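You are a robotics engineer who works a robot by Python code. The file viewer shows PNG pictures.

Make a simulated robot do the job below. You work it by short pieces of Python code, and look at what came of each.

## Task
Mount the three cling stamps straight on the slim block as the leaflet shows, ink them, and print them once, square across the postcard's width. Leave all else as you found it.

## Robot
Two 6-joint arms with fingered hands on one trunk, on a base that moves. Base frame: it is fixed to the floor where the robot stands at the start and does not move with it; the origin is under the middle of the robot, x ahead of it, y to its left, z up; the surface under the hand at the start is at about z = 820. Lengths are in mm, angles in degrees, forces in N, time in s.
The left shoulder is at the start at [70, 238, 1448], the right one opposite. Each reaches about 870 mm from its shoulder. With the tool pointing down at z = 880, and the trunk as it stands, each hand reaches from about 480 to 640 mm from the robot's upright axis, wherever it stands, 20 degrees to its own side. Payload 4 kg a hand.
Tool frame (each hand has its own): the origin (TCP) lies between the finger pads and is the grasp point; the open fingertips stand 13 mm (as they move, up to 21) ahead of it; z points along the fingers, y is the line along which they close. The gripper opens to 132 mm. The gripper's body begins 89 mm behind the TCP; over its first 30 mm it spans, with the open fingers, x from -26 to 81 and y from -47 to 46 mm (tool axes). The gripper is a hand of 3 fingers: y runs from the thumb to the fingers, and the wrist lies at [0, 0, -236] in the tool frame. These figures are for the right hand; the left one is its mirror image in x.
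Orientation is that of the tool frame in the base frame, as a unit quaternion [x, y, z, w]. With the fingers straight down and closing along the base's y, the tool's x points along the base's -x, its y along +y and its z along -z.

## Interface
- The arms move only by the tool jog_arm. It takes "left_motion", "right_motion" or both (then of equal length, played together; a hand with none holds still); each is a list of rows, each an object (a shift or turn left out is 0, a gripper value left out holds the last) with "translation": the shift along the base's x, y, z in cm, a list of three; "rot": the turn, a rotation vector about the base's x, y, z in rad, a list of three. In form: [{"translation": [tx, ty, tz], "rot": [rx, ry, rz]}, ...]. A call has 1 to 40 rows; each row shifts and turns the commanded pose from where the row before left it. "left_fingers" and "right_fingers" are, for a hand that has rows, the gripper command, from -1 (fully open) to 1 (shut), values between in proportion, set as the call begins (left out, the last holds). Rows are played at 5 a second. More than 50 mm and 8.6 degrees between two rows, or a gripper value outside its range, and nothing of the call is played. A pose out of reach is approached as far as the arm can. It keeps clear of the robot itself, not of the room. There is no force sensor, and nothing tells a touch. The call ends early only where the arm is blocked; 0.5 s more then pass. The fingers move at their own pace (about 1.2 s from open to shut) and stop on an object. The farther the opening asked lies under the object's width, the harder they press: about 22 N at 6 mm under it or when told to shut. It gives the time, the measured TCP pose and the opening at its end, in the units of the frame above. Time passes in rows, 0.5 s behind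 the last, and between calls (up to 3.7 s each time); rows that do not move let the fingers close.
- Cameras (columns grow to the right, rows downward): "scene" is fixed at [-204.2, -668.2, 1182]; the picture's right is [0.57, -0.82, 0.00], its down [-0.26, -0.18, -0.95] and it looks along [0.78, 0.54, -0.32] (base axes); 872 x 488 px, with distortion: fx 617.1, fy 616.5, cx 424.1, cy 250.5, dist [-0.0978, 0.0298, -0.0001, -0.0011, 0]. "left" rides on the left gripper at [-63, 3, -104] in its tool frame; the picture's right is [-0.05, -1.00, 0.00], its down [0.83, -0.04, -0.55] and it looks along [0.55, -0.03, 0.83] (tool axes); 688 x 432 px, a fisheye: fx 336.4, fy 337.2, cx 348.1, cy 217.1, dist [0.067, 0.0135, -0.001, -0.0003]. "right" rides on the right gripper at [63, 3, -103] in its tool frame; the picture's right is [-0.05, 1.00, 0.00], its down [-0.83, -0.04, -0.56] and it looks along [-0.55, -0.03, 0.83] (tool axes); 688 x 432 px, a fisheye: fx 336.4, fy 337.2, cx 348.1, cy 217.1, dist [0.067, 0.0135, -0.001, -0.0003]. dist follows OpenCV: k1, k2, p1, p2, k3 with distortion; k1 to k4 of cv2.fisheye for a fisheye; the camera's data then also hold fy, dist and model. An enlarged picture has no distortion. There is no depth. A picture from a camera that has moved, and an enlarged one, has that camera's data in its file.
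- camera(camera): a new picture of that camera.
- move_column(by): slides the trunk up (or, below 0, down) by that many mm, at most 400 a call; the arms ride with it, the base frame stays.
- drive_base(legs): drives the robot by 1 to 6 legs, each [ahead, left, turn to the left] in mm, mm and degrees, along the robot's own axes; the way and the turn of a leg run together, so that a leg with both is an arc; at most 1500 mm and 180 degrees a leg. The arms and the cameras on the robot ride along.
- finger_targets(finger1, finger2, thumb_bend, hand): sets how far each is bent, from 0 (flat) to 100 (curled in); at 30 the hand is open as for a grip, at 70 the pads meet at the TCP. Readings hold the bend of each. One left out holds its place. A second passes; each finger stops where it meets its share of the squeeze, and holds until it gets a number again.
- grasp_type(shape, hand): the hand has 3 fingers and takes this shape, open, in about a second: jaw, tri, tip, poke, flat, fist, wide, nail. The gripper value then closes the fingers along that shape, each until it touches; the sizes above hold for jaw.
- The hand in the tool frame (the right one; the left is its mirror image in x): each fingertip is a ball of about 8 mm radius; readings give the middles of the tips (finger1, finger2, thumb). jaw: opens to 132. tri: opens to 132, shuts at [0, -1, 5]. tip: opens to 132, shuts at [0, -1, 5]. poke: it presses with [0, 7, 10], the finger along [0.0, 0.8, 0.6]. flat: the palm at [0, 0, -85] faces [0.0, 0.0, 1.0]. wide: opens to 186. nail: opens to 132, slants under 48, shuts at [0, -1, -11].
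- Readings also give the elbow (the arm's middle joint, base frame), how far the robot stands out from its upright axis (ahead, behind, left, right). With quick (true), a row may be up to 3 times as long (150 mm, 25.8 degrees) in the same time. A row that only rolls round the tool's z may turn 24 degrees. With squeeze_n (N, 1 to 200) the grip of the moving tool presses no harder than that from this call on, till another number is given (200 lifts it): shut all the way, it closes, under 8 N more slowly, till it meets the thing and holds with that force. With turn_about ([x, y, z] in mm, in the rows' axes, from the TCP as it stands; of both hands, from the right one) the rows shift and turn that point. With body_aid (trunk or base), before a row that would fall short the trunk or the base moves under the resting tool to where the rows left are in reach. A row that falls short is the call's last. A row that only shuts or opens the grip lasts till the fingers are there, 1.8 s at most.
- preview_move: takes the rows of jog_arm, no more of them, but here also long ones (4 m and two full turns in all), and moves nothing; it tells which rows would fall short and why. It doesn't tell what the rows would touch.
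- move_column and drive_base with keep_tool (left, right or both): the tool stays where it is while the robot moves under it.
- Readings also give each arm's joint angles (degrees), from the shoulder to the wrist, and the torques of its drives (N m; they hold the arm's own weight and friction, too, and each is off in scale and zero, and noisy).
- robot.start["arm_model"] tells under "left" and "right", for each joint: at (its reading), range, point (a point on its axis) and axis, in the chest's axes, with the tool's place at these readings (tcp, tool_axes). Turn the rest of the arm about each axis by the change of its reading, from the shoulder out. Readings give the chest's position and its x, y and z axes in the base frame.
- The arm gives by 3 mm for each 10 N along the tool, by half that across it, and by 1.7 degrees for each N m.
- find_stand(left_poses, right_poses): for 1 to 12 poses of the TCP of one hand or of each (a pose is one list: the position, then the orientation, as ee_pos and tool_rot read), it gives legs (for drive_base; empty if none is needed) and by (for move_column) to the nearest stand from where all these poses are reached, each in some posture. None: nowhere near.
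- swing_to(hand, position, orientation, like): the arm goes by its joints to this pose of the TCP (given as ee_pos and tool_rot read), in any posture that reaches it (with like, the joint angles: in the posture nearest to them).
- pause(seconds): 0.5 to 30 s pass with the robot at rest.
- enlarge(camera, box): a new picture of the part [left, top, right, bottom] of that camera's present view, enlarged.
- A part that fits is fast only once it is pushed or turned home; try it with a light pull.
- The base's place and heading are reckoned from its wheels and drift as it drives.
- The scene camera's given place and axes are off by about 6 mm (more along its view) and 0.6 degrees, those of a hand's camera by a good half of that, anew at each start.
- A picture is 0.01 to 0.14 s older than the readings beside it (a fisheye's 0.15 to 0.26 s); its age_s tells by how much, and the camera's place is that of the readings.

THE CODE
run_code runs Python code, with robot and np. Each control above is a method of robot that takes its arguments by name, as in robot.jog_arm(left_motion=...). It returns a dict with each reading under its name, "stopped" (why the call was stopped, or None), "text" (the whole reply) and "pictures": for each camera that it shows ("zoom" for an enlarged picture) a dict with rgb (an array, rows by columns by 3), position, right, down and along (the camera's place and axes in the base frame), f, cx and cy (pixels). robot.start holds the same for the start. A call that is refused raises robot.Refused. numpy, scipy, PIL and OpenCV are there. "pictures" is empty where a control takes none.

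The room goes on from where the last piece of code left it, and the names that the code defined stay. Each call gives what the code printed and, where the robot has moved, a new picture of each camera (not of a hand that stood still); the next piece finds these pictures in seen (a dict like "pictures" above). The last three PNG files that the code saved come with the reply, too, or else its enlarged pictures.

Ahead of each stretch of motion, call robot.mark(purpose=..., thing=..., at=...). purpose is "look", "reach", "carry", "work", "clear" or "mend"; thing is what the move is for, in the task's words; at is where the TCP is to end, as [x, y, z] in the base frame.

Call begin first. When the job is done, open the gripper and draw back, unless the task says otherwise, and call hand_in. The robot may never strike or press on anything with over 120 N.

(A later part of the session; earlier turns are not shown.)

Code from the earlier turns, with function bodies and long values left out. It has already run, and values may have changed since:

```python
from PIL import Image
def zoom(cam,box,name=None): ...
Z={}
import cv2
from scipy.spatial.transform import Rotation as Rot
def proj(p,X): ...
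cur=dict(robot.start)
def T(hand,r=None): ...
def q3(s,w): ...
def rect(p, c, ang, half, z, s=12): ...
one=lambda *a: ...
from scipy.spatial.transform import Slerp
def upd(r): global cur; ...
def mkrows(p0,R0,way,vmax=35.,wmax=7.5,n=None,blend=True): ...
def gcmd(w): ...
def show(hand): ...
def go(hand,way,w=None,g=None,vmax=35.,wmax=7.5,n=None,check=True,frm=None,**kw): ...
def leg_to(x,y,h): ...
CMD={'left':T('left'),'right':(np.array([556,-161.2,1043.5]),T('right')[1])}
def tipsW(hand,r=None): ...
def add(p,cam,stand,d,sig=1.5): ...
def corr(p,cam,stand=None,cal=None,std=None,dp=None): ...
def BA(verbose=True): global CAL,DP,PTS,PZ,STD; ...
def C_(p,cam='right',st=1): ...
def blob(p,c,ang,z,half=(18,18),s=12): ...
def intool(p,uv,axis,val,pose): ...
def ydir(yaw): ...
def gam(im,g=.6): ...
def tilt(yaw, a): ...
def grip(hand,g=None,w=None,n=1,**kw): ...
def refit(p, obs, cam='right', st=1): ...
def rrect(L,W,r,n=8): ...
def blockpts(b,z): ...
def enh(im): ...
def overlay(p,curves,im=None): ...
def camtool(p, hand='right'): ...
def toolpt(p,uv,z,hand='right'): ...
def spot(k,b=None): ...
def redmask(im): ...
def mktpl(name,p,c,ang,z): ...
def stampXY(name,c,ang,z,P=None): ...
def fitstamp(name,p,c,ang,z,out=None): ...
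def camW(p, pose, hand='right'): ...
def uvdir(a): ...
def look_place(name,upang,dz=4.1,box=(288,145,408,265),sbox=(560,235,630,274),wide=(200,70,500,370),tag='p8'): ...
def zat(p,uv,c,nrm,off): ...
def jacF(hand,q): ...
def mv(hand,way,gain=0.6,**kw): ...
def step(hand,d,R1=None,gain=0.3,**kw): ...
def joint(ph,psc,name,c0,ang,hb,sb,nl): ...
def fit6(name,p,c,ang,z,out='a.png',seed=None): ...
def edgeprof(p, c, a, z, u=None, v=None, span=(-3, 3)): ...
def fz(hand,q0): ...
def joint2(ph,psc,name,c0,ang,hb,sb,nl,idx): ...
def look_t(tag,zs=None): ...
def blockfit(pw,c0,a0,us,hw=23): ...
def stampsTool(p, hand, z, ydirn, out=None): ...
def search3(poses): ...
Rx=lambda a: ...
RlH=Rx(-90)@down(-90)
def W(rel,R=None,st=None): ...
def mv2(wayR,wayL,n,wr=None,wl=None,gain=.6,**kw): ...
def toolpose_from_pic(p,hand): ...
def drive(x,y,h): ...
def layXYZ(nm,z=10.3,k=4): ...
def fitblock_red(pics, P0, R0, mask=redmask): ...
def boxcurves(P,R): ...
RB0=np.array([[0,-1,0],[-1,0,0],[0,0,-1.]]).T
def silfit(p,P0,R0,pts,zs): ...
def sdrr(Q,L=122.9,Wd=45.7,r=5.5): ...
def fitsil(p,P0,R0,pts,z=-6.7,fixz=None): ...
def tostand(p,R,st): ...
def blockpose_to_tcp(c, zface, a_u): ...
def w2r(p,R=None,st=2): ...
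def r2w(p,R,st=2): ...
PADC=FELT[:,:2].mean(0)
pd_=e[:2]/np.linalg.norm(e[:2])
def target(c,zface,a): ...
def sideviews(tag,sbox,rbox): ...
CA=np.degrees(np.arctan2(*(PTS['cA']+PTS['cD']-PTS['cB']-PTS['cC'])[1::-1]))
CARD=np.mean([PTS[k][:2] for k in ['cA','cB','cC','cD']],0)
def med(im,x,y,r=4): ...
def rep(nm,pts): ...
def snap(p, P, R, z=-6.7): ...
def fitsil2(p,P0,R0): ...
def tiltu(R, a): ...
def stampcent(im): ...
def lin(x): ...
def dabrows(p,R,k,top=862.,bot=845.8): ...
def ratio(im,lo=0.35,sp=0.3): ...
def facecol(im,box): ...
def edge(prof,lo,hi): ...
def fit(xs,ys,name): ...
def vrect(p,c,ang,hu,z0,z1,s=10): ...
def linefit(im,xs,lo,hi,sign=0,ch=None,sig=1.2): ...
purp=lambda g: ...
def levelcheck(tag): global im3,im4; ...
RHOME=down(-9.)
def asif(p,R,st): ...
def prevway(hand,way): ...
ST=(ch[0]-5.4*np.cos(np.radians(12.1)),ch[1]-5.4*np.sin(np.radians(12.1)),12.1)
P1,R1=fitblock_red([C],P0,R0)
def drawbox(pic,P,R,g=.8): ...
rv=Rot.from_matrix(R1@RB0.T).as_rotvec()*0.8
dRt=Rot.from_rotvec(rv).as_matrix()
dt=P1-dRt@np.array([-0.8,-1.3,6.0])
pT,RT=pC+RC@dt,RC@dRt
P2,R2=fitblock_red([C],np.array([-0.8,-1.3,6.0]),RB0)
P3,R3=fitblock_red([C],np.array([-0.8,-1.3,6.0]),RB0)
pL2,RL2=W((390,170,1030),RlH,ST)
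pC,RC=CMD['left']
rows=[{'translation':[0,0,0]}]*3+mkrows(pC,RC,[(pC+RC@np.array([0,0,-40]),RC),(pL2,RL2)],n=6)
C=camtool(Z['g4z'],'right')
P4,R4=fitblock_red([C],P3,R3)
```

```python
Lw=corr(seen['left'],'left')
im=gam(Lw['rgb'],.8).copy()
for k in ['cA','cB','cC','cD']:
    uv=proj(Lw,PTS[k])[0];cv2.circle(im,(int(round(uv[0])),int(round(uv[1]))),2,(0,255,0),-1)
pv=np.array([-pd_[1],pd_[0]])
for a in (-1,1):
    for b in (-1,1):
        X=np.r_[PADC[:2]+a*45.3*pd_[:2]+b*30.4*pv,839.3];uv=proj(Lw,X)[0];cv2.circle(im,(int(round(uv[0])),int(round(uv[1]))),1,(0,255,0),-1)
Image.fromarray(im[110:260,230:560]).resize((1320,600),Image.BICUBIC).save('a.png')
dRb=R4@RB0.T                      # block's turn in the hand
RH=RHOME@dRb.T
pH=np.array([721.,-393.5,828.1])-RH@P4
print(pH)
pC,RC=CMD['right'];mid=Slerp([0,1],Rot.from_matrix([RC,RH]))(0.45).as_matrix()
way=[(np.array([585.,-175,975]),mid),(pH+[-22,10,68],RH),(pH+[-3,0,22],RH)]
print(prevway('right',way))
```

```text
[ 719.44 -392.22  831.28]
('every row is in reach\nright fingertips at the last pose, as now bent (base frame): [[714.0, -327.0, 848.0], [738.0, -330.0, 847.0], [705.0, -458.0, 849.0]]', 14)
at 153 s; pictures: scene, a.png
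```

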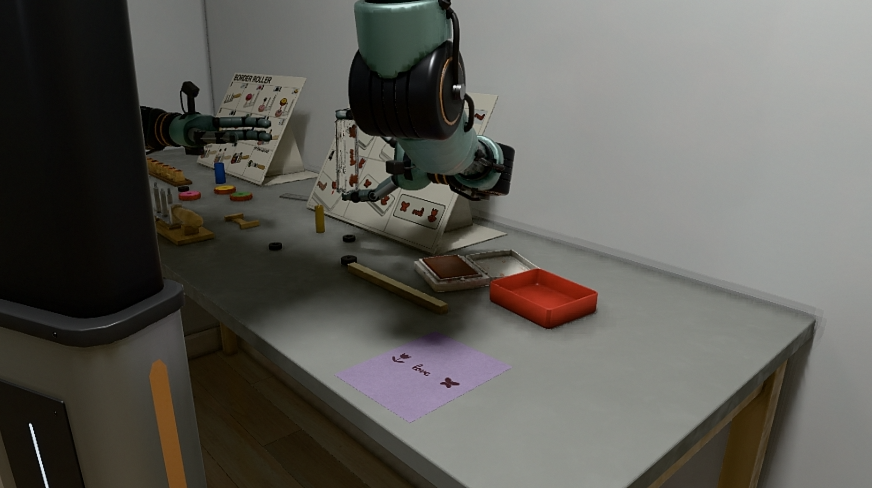

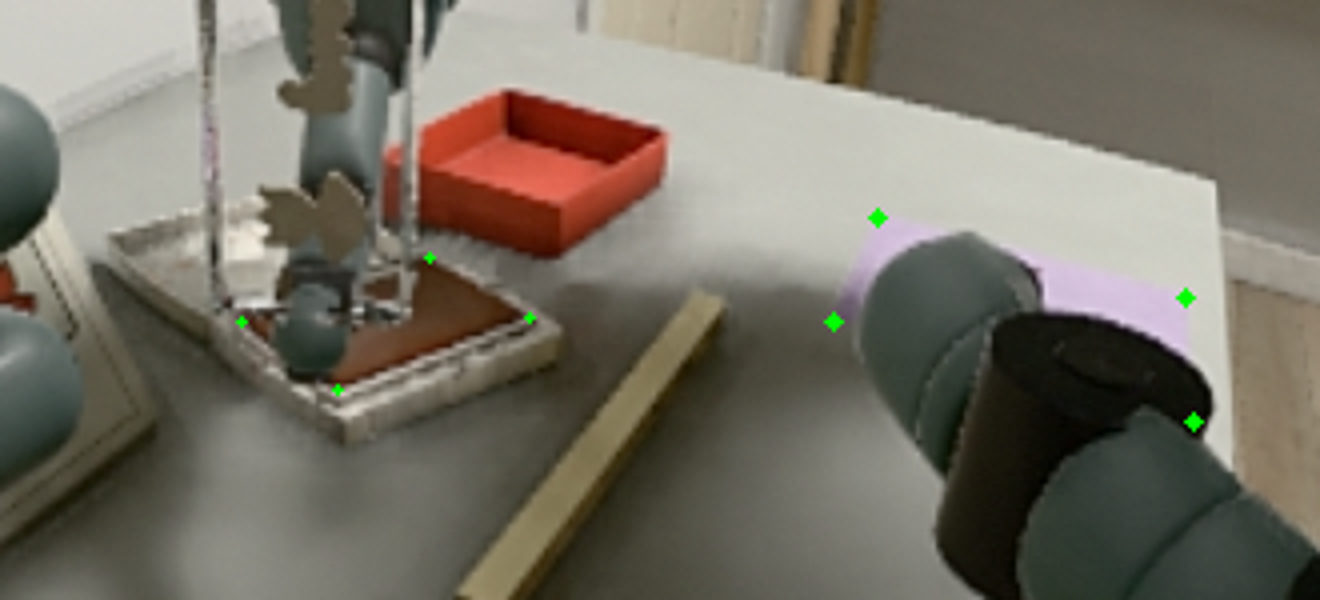

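```python
robot.mark(purpose='carry',thing='stamp block, stamps up, to its place on the table',at=[float(x) for x in pH.round()])
mv('right',way,vmax=38,wmax=7.5)
Z['z1s']=zoom('scene',[545,215,685,315]);Image.fromarray(gam(Z['z1s']['rgb'],.7)).save('a.png')
Z['z1r']=zoom('right',[150,30,550,430]);C=camtool(Z['z1r'],'right')
P5,R5=fitblock_red([C],P4,R4);print(P5,np.degrees(Rot.from_matrix(R5@RB0.T).as_rotvec()))
p,R=T('right');print('block',p+R@P5,np.degrees((R@R5)[2,:2]))
Image.fromarray(drawbox(C,P5,R5)).save('b.png')
```

```text
right pos [ 715.2 -393.   854.3] yaw -8.95 z axis [-0.0156, 0.0052, -0.9999] w 116.9 tips [[12.0, 64.9, 6.5], [-11.6, 65.0, 6.5], [-0.1, -66.1, 4.8]] q [24.3, 19.5, 0.0, 51.9, 18.5, -79.0, -81.2] chest [127.4, -94.4, 1448.1] t 156.5
 err [-1.24 -0.78  1.02] [0.26 0.14 0.16]
block fit [-0.19  0.24  0.8   0.4  -0.84 -0.12  0.25] 3 inl 0.76
[-1.97 -0.78  3.96] [ 0.76 -1.16  0.02]
block [ 716.96 -394.05  850.31] [0.6  0.23]
at 156 s; pictures: scene, right, left, a.png, b.png
```

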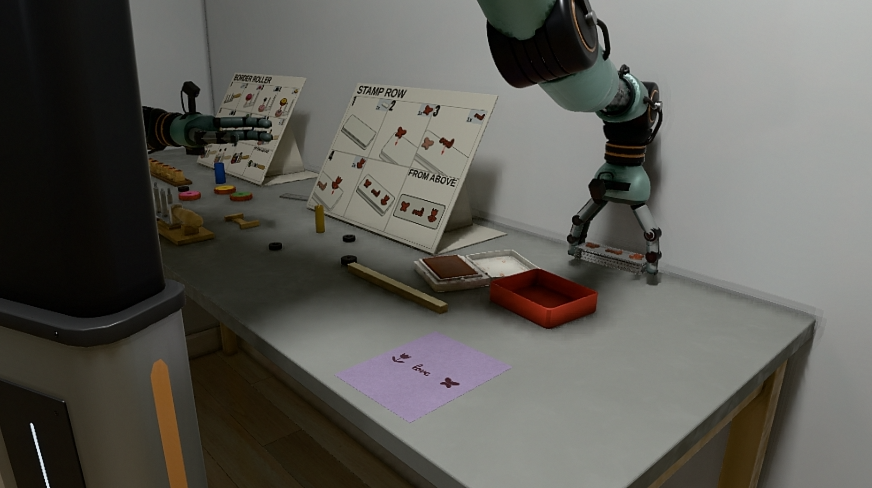

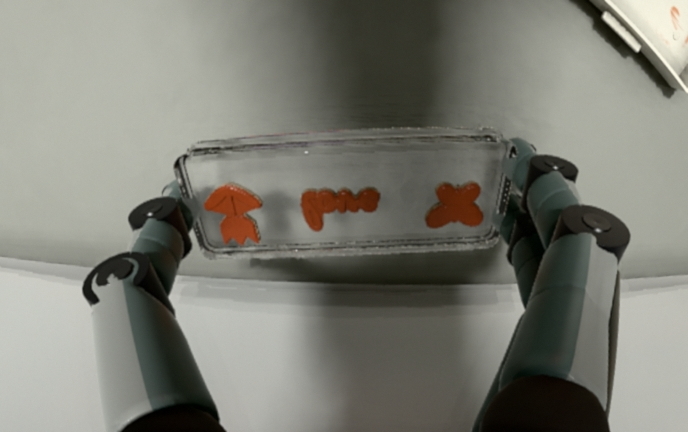

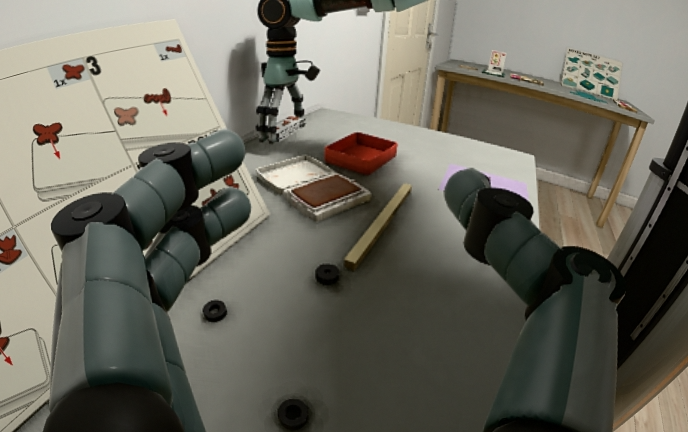

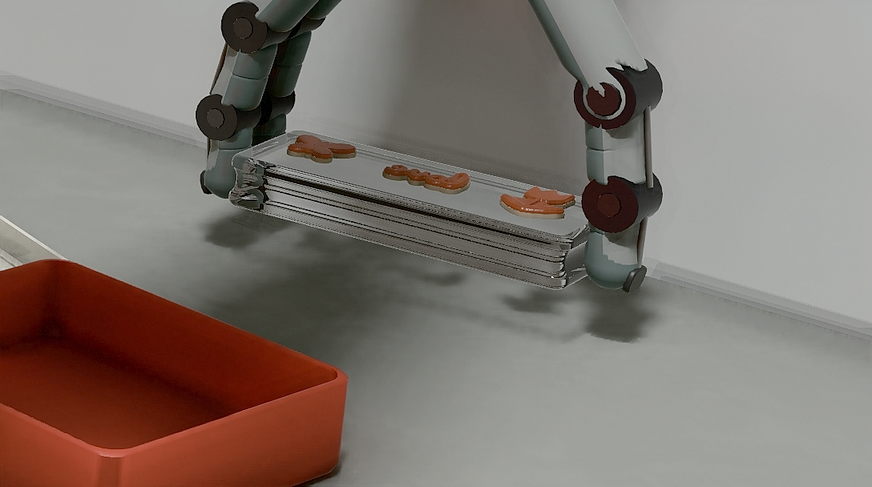

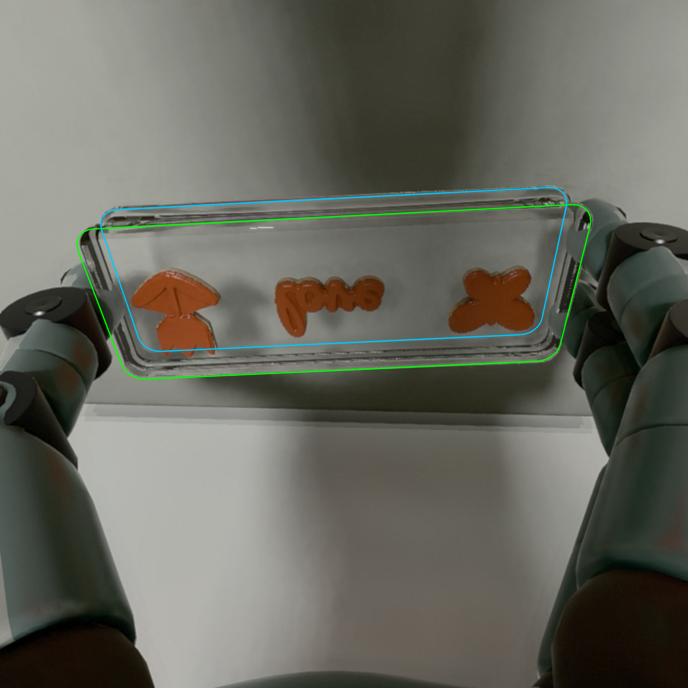

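```python
q0r=np.array(cur['right_joint torques'])
pm=T('right')[0];pC,RC=CMD['right']
step('right',[3,0.5,-20.8+(pm[2]-pC[2])*0.5],gain=0,n=6)
print('fz',fz('right',q0r))
Z['z2s']=zoom('scene',[555,230,675,300]);Image.fromarray(gam(Z['z2s']['rgb'],.7)).save('a.png')
Z['z2l']=zoom('left',[250,105,320,165]);Image.fromarray(gam(Z['z2l']['rgb'],.8)).save('b.png')
```

```text
right pos [ 718.2 -392.5  833.3] yaw -8.95 z axis [-0.0136, 0.0051, -0.9999] w 116.8 tips [[12.0, 64.9, 6.5], [-11.6, 65.0, 6.5], [-0.1, -66.1, 4.8]] q [28.0, 18.3, 0.0, 42.5, 17.2, -73.2, -83.0] chest [126.5, -94.6, 1447.9] t 158.0
 err [-0.5  -0.31  0.  ] [ 0.1  -0.06  0.06]
fz 0.1294274544291845
at 158 s; pictures: scene, right, left, a.png, b.png
```

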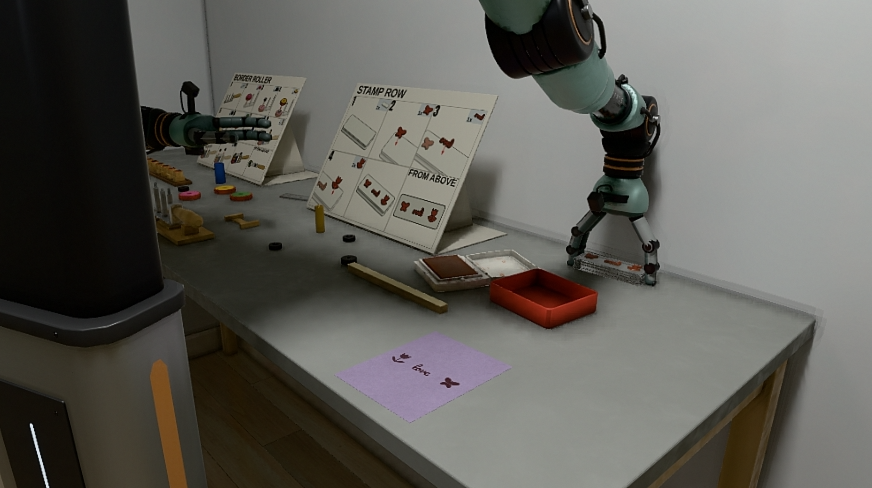

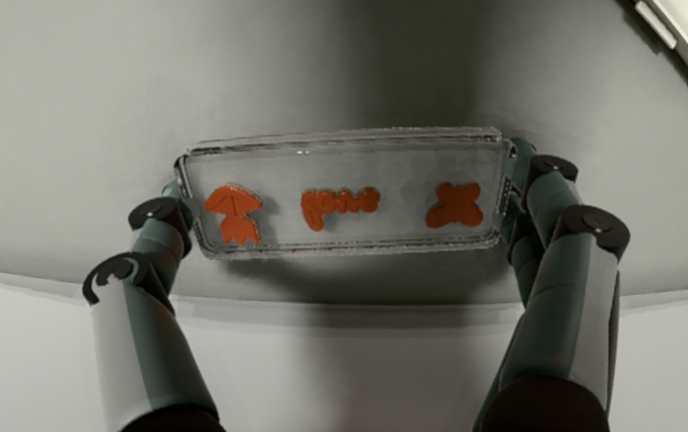

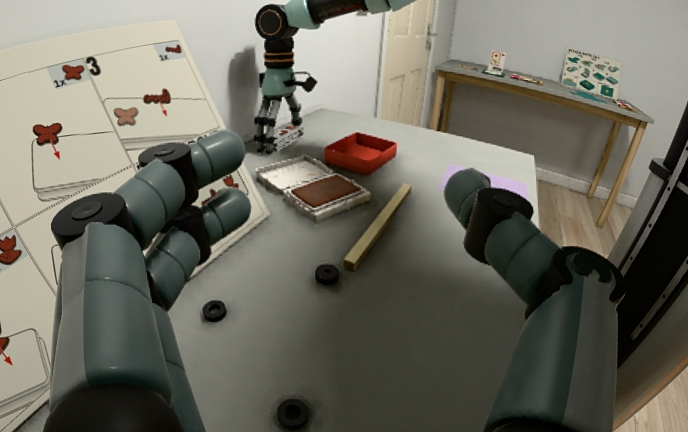

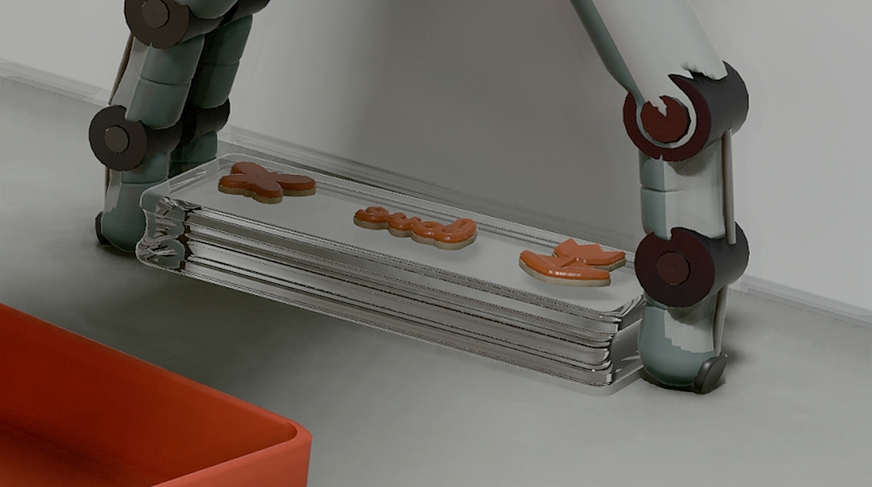

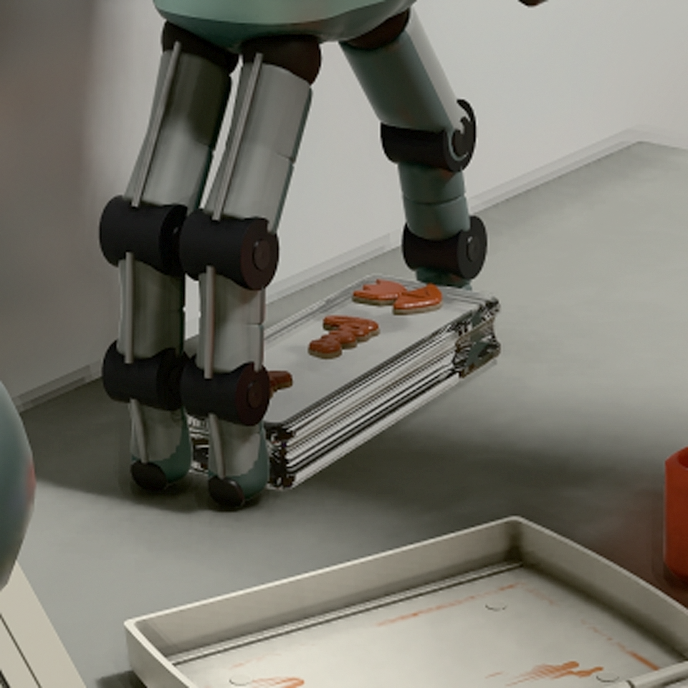

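```python
robot.mark(purpose='clear',thing='let go of the stamp block and draw back',at=[640,-365,960])
grip('right',g=-1,n=3)
Z['z3s']=zoom('scene',[555,230,675,300]);Image.fromarray(gam(Z['z3s']['rgb'],.7)).save('a.png')
Z['z3r']=zoom('right',[150,30,550,430]);C=camtool(Z['z3r'],'right')
P6,R6=fitblock_red([C],P5,R5);print(P6,np.degrees(Rot.from_matrix(R6@RB0.T).as_rotvec()))
Image.fromarray(drawbox(C,P6,R6)).save('b.png')
```

```text
right pos [ 718.3 -392.8  833. ] yaw -8.95 z axis [-0.0136, 0.0051, -0.9999] w 132.0 tips [[12.2, 73.8, 6.0], [-12.1, 73.8, 6.1], [0.2, -76.0, 5.5]] q [28.0, 18.3, 0.0, 42.5, 17.2, -73.3, -83.1] chest [126.9, -94.8, 1447.9] t 159.7
block fit [-0.27  0.11  0.8   0.98  0.36  0.21  0.21] 3 inl 0.67
[-2.23 -0.67  4.76] [ 0.4  -2.13 -0.2 ]
at 160 s; pictures: scene, right, left, a.png, b.png
```

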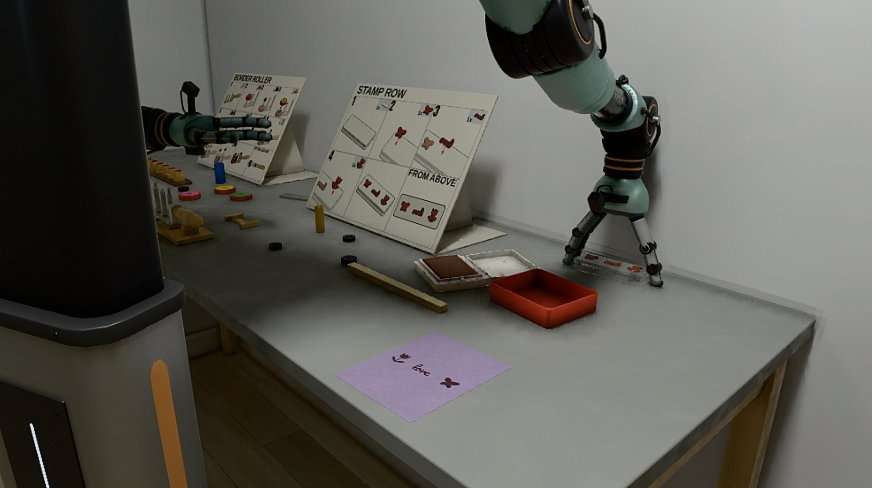

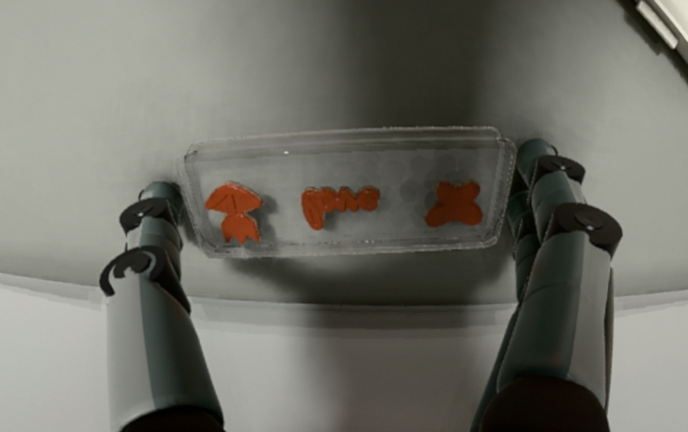

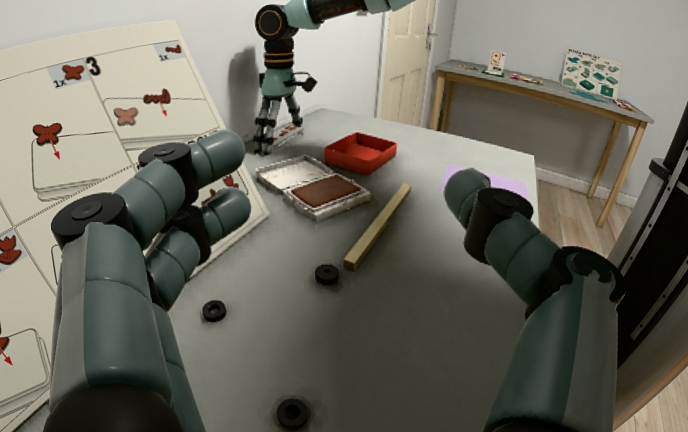

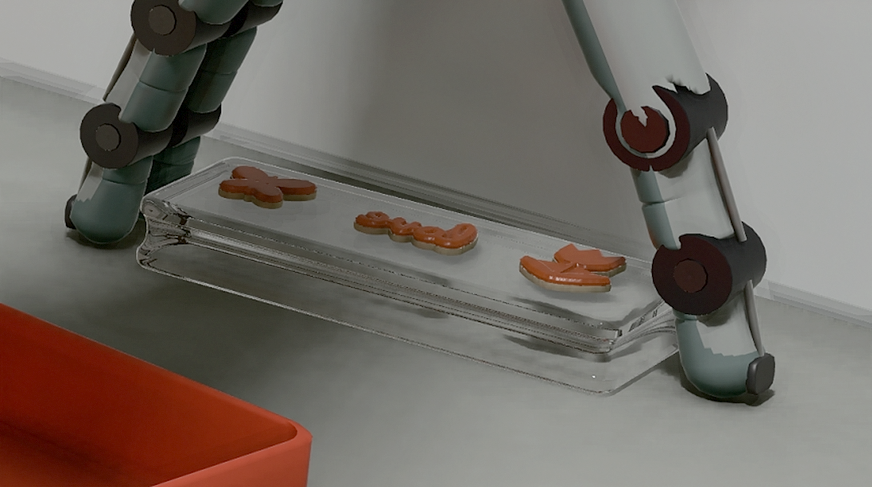

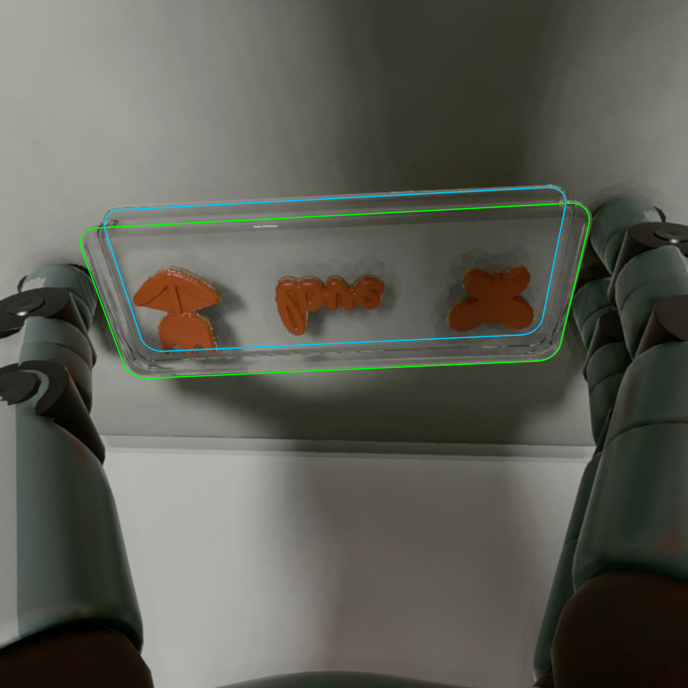

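```python
pC,RC=CMD['right']
mv('right',[(pC+[0,0,45],RC),(np.array([630.,-365,965]),RC)],n=7)
s0=robot.start['pictures']['scene']['rgb'];s1=robot.camera(camera='scene')['pictures']['scene']['rgb']
Image.fromarray(np.vstack([gam(s0,.8)[60:440,0:860],gam(s1,.8)[60:440,0:860]])).save('a.png')
Z['fin_card']=zoom('scene',[330,320,520,426])
Image.fromarray(gam(rect(corr(Z['fin_card'],'scene'),CARD,CA-90,(75,90),820.2,5),.8)).save('b.png')
Z['fin_blk']=zoom('right',[220,40,470,290]);CB=corr(Z['fin_blk'],'right')
Image.fromarray(gam(rect(CB,[720.5,-393.5],-9,(75,35),838.4,8),.8)).save('c.png')
```

```text
right pos [ 630.1 -364.6  962.3] yaw -8.95 z axis [-0.0136, 0.0051, -0.9999] w 131.9 tips [[12.2, 73.8, 6.0], [-11.7, 74.1, 4.7], [0.2, -74.2, 4.0]] q [4.9, 25.8, 0.0, 97.5, 26.8, -102.3, -65.5] chest [126.1, -95.1, 1447.9] t 161.5
 err [ 0.1  0.4 -2.7] [ 0.1  -0.06  0.06]
at 162 s; pictures: scene, right, left, a.png, b.png, c.png
```

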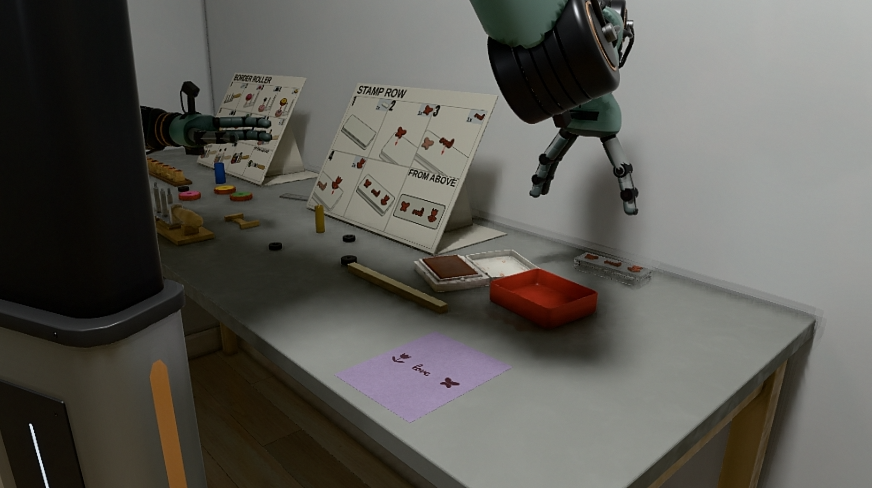

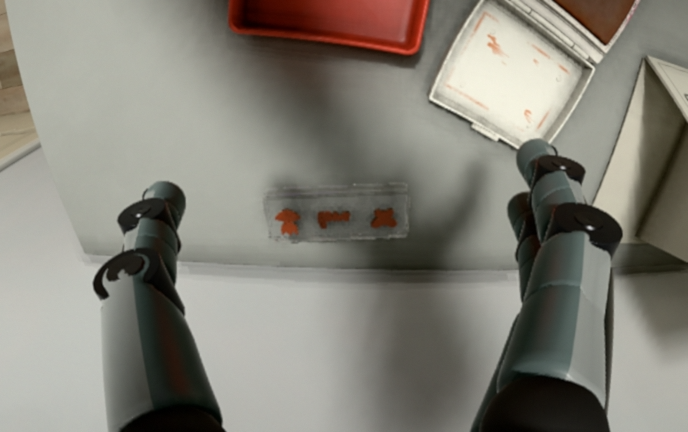

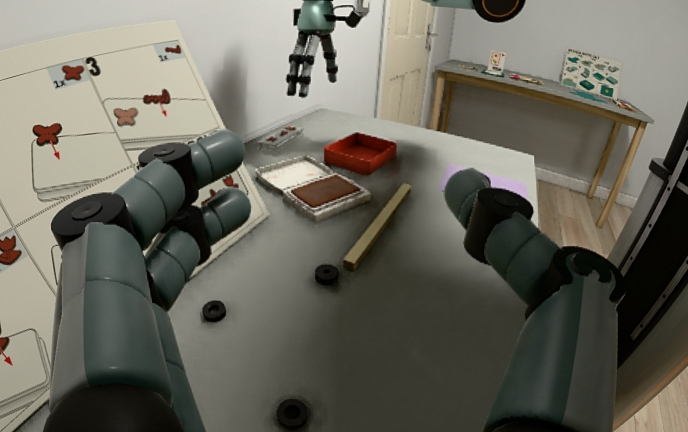

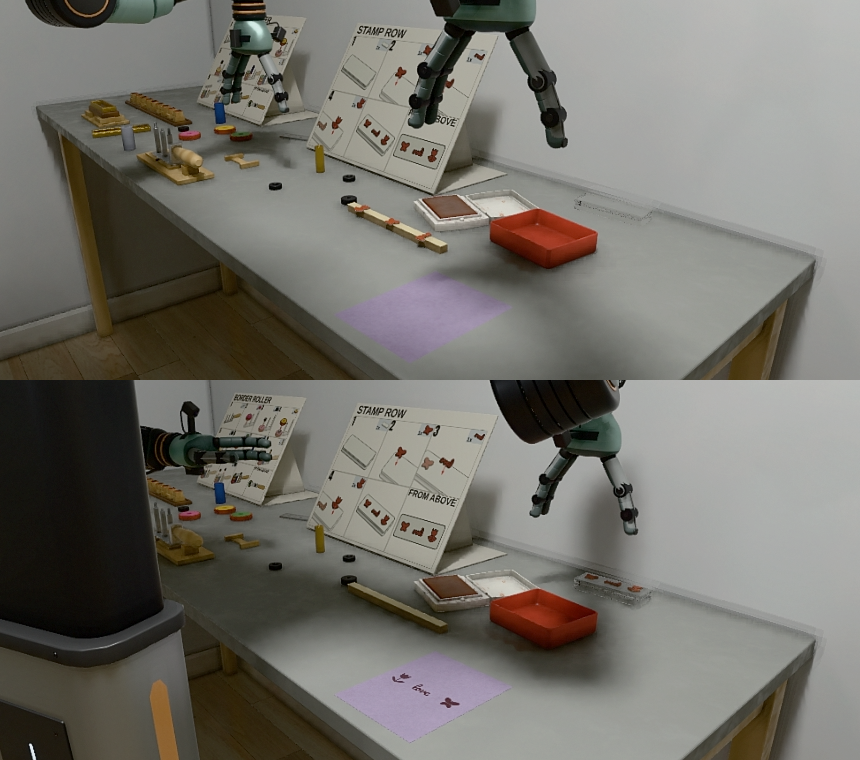

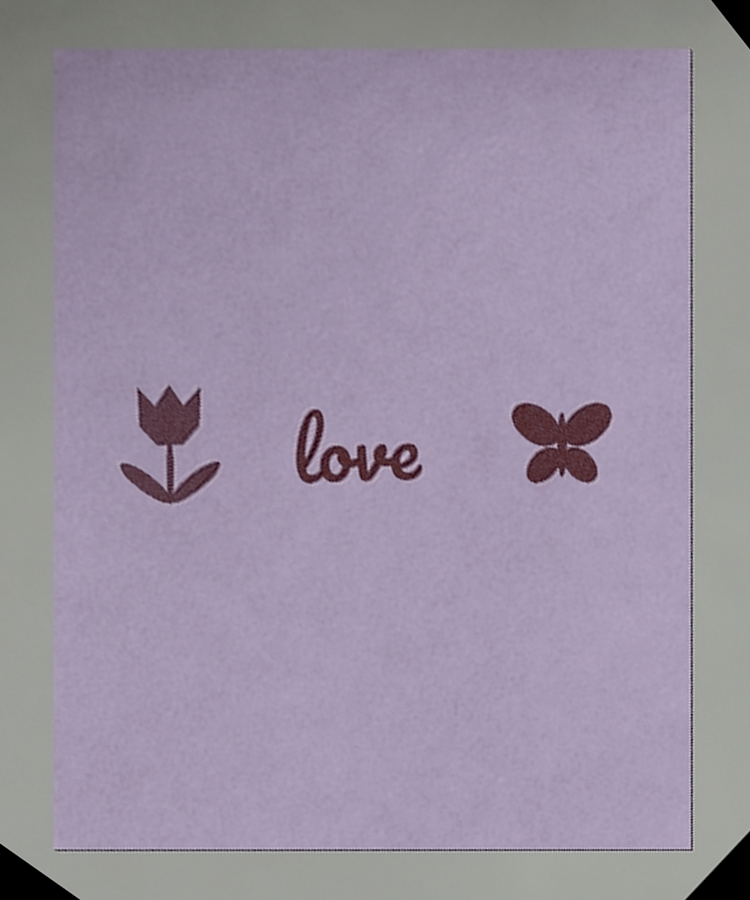

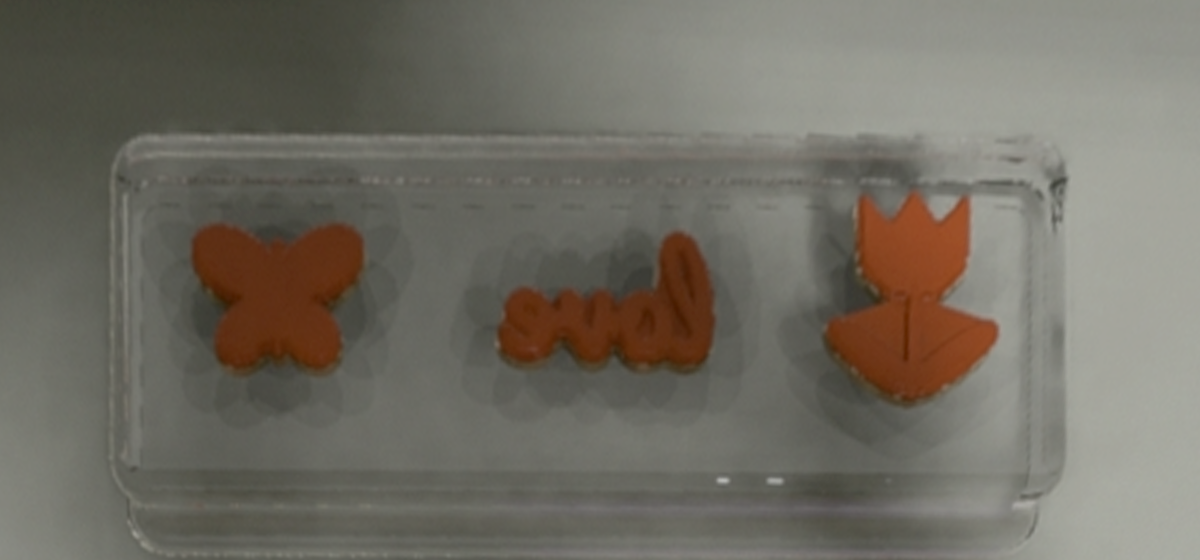

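Request:
hand_in()

```text
Handed in.
```

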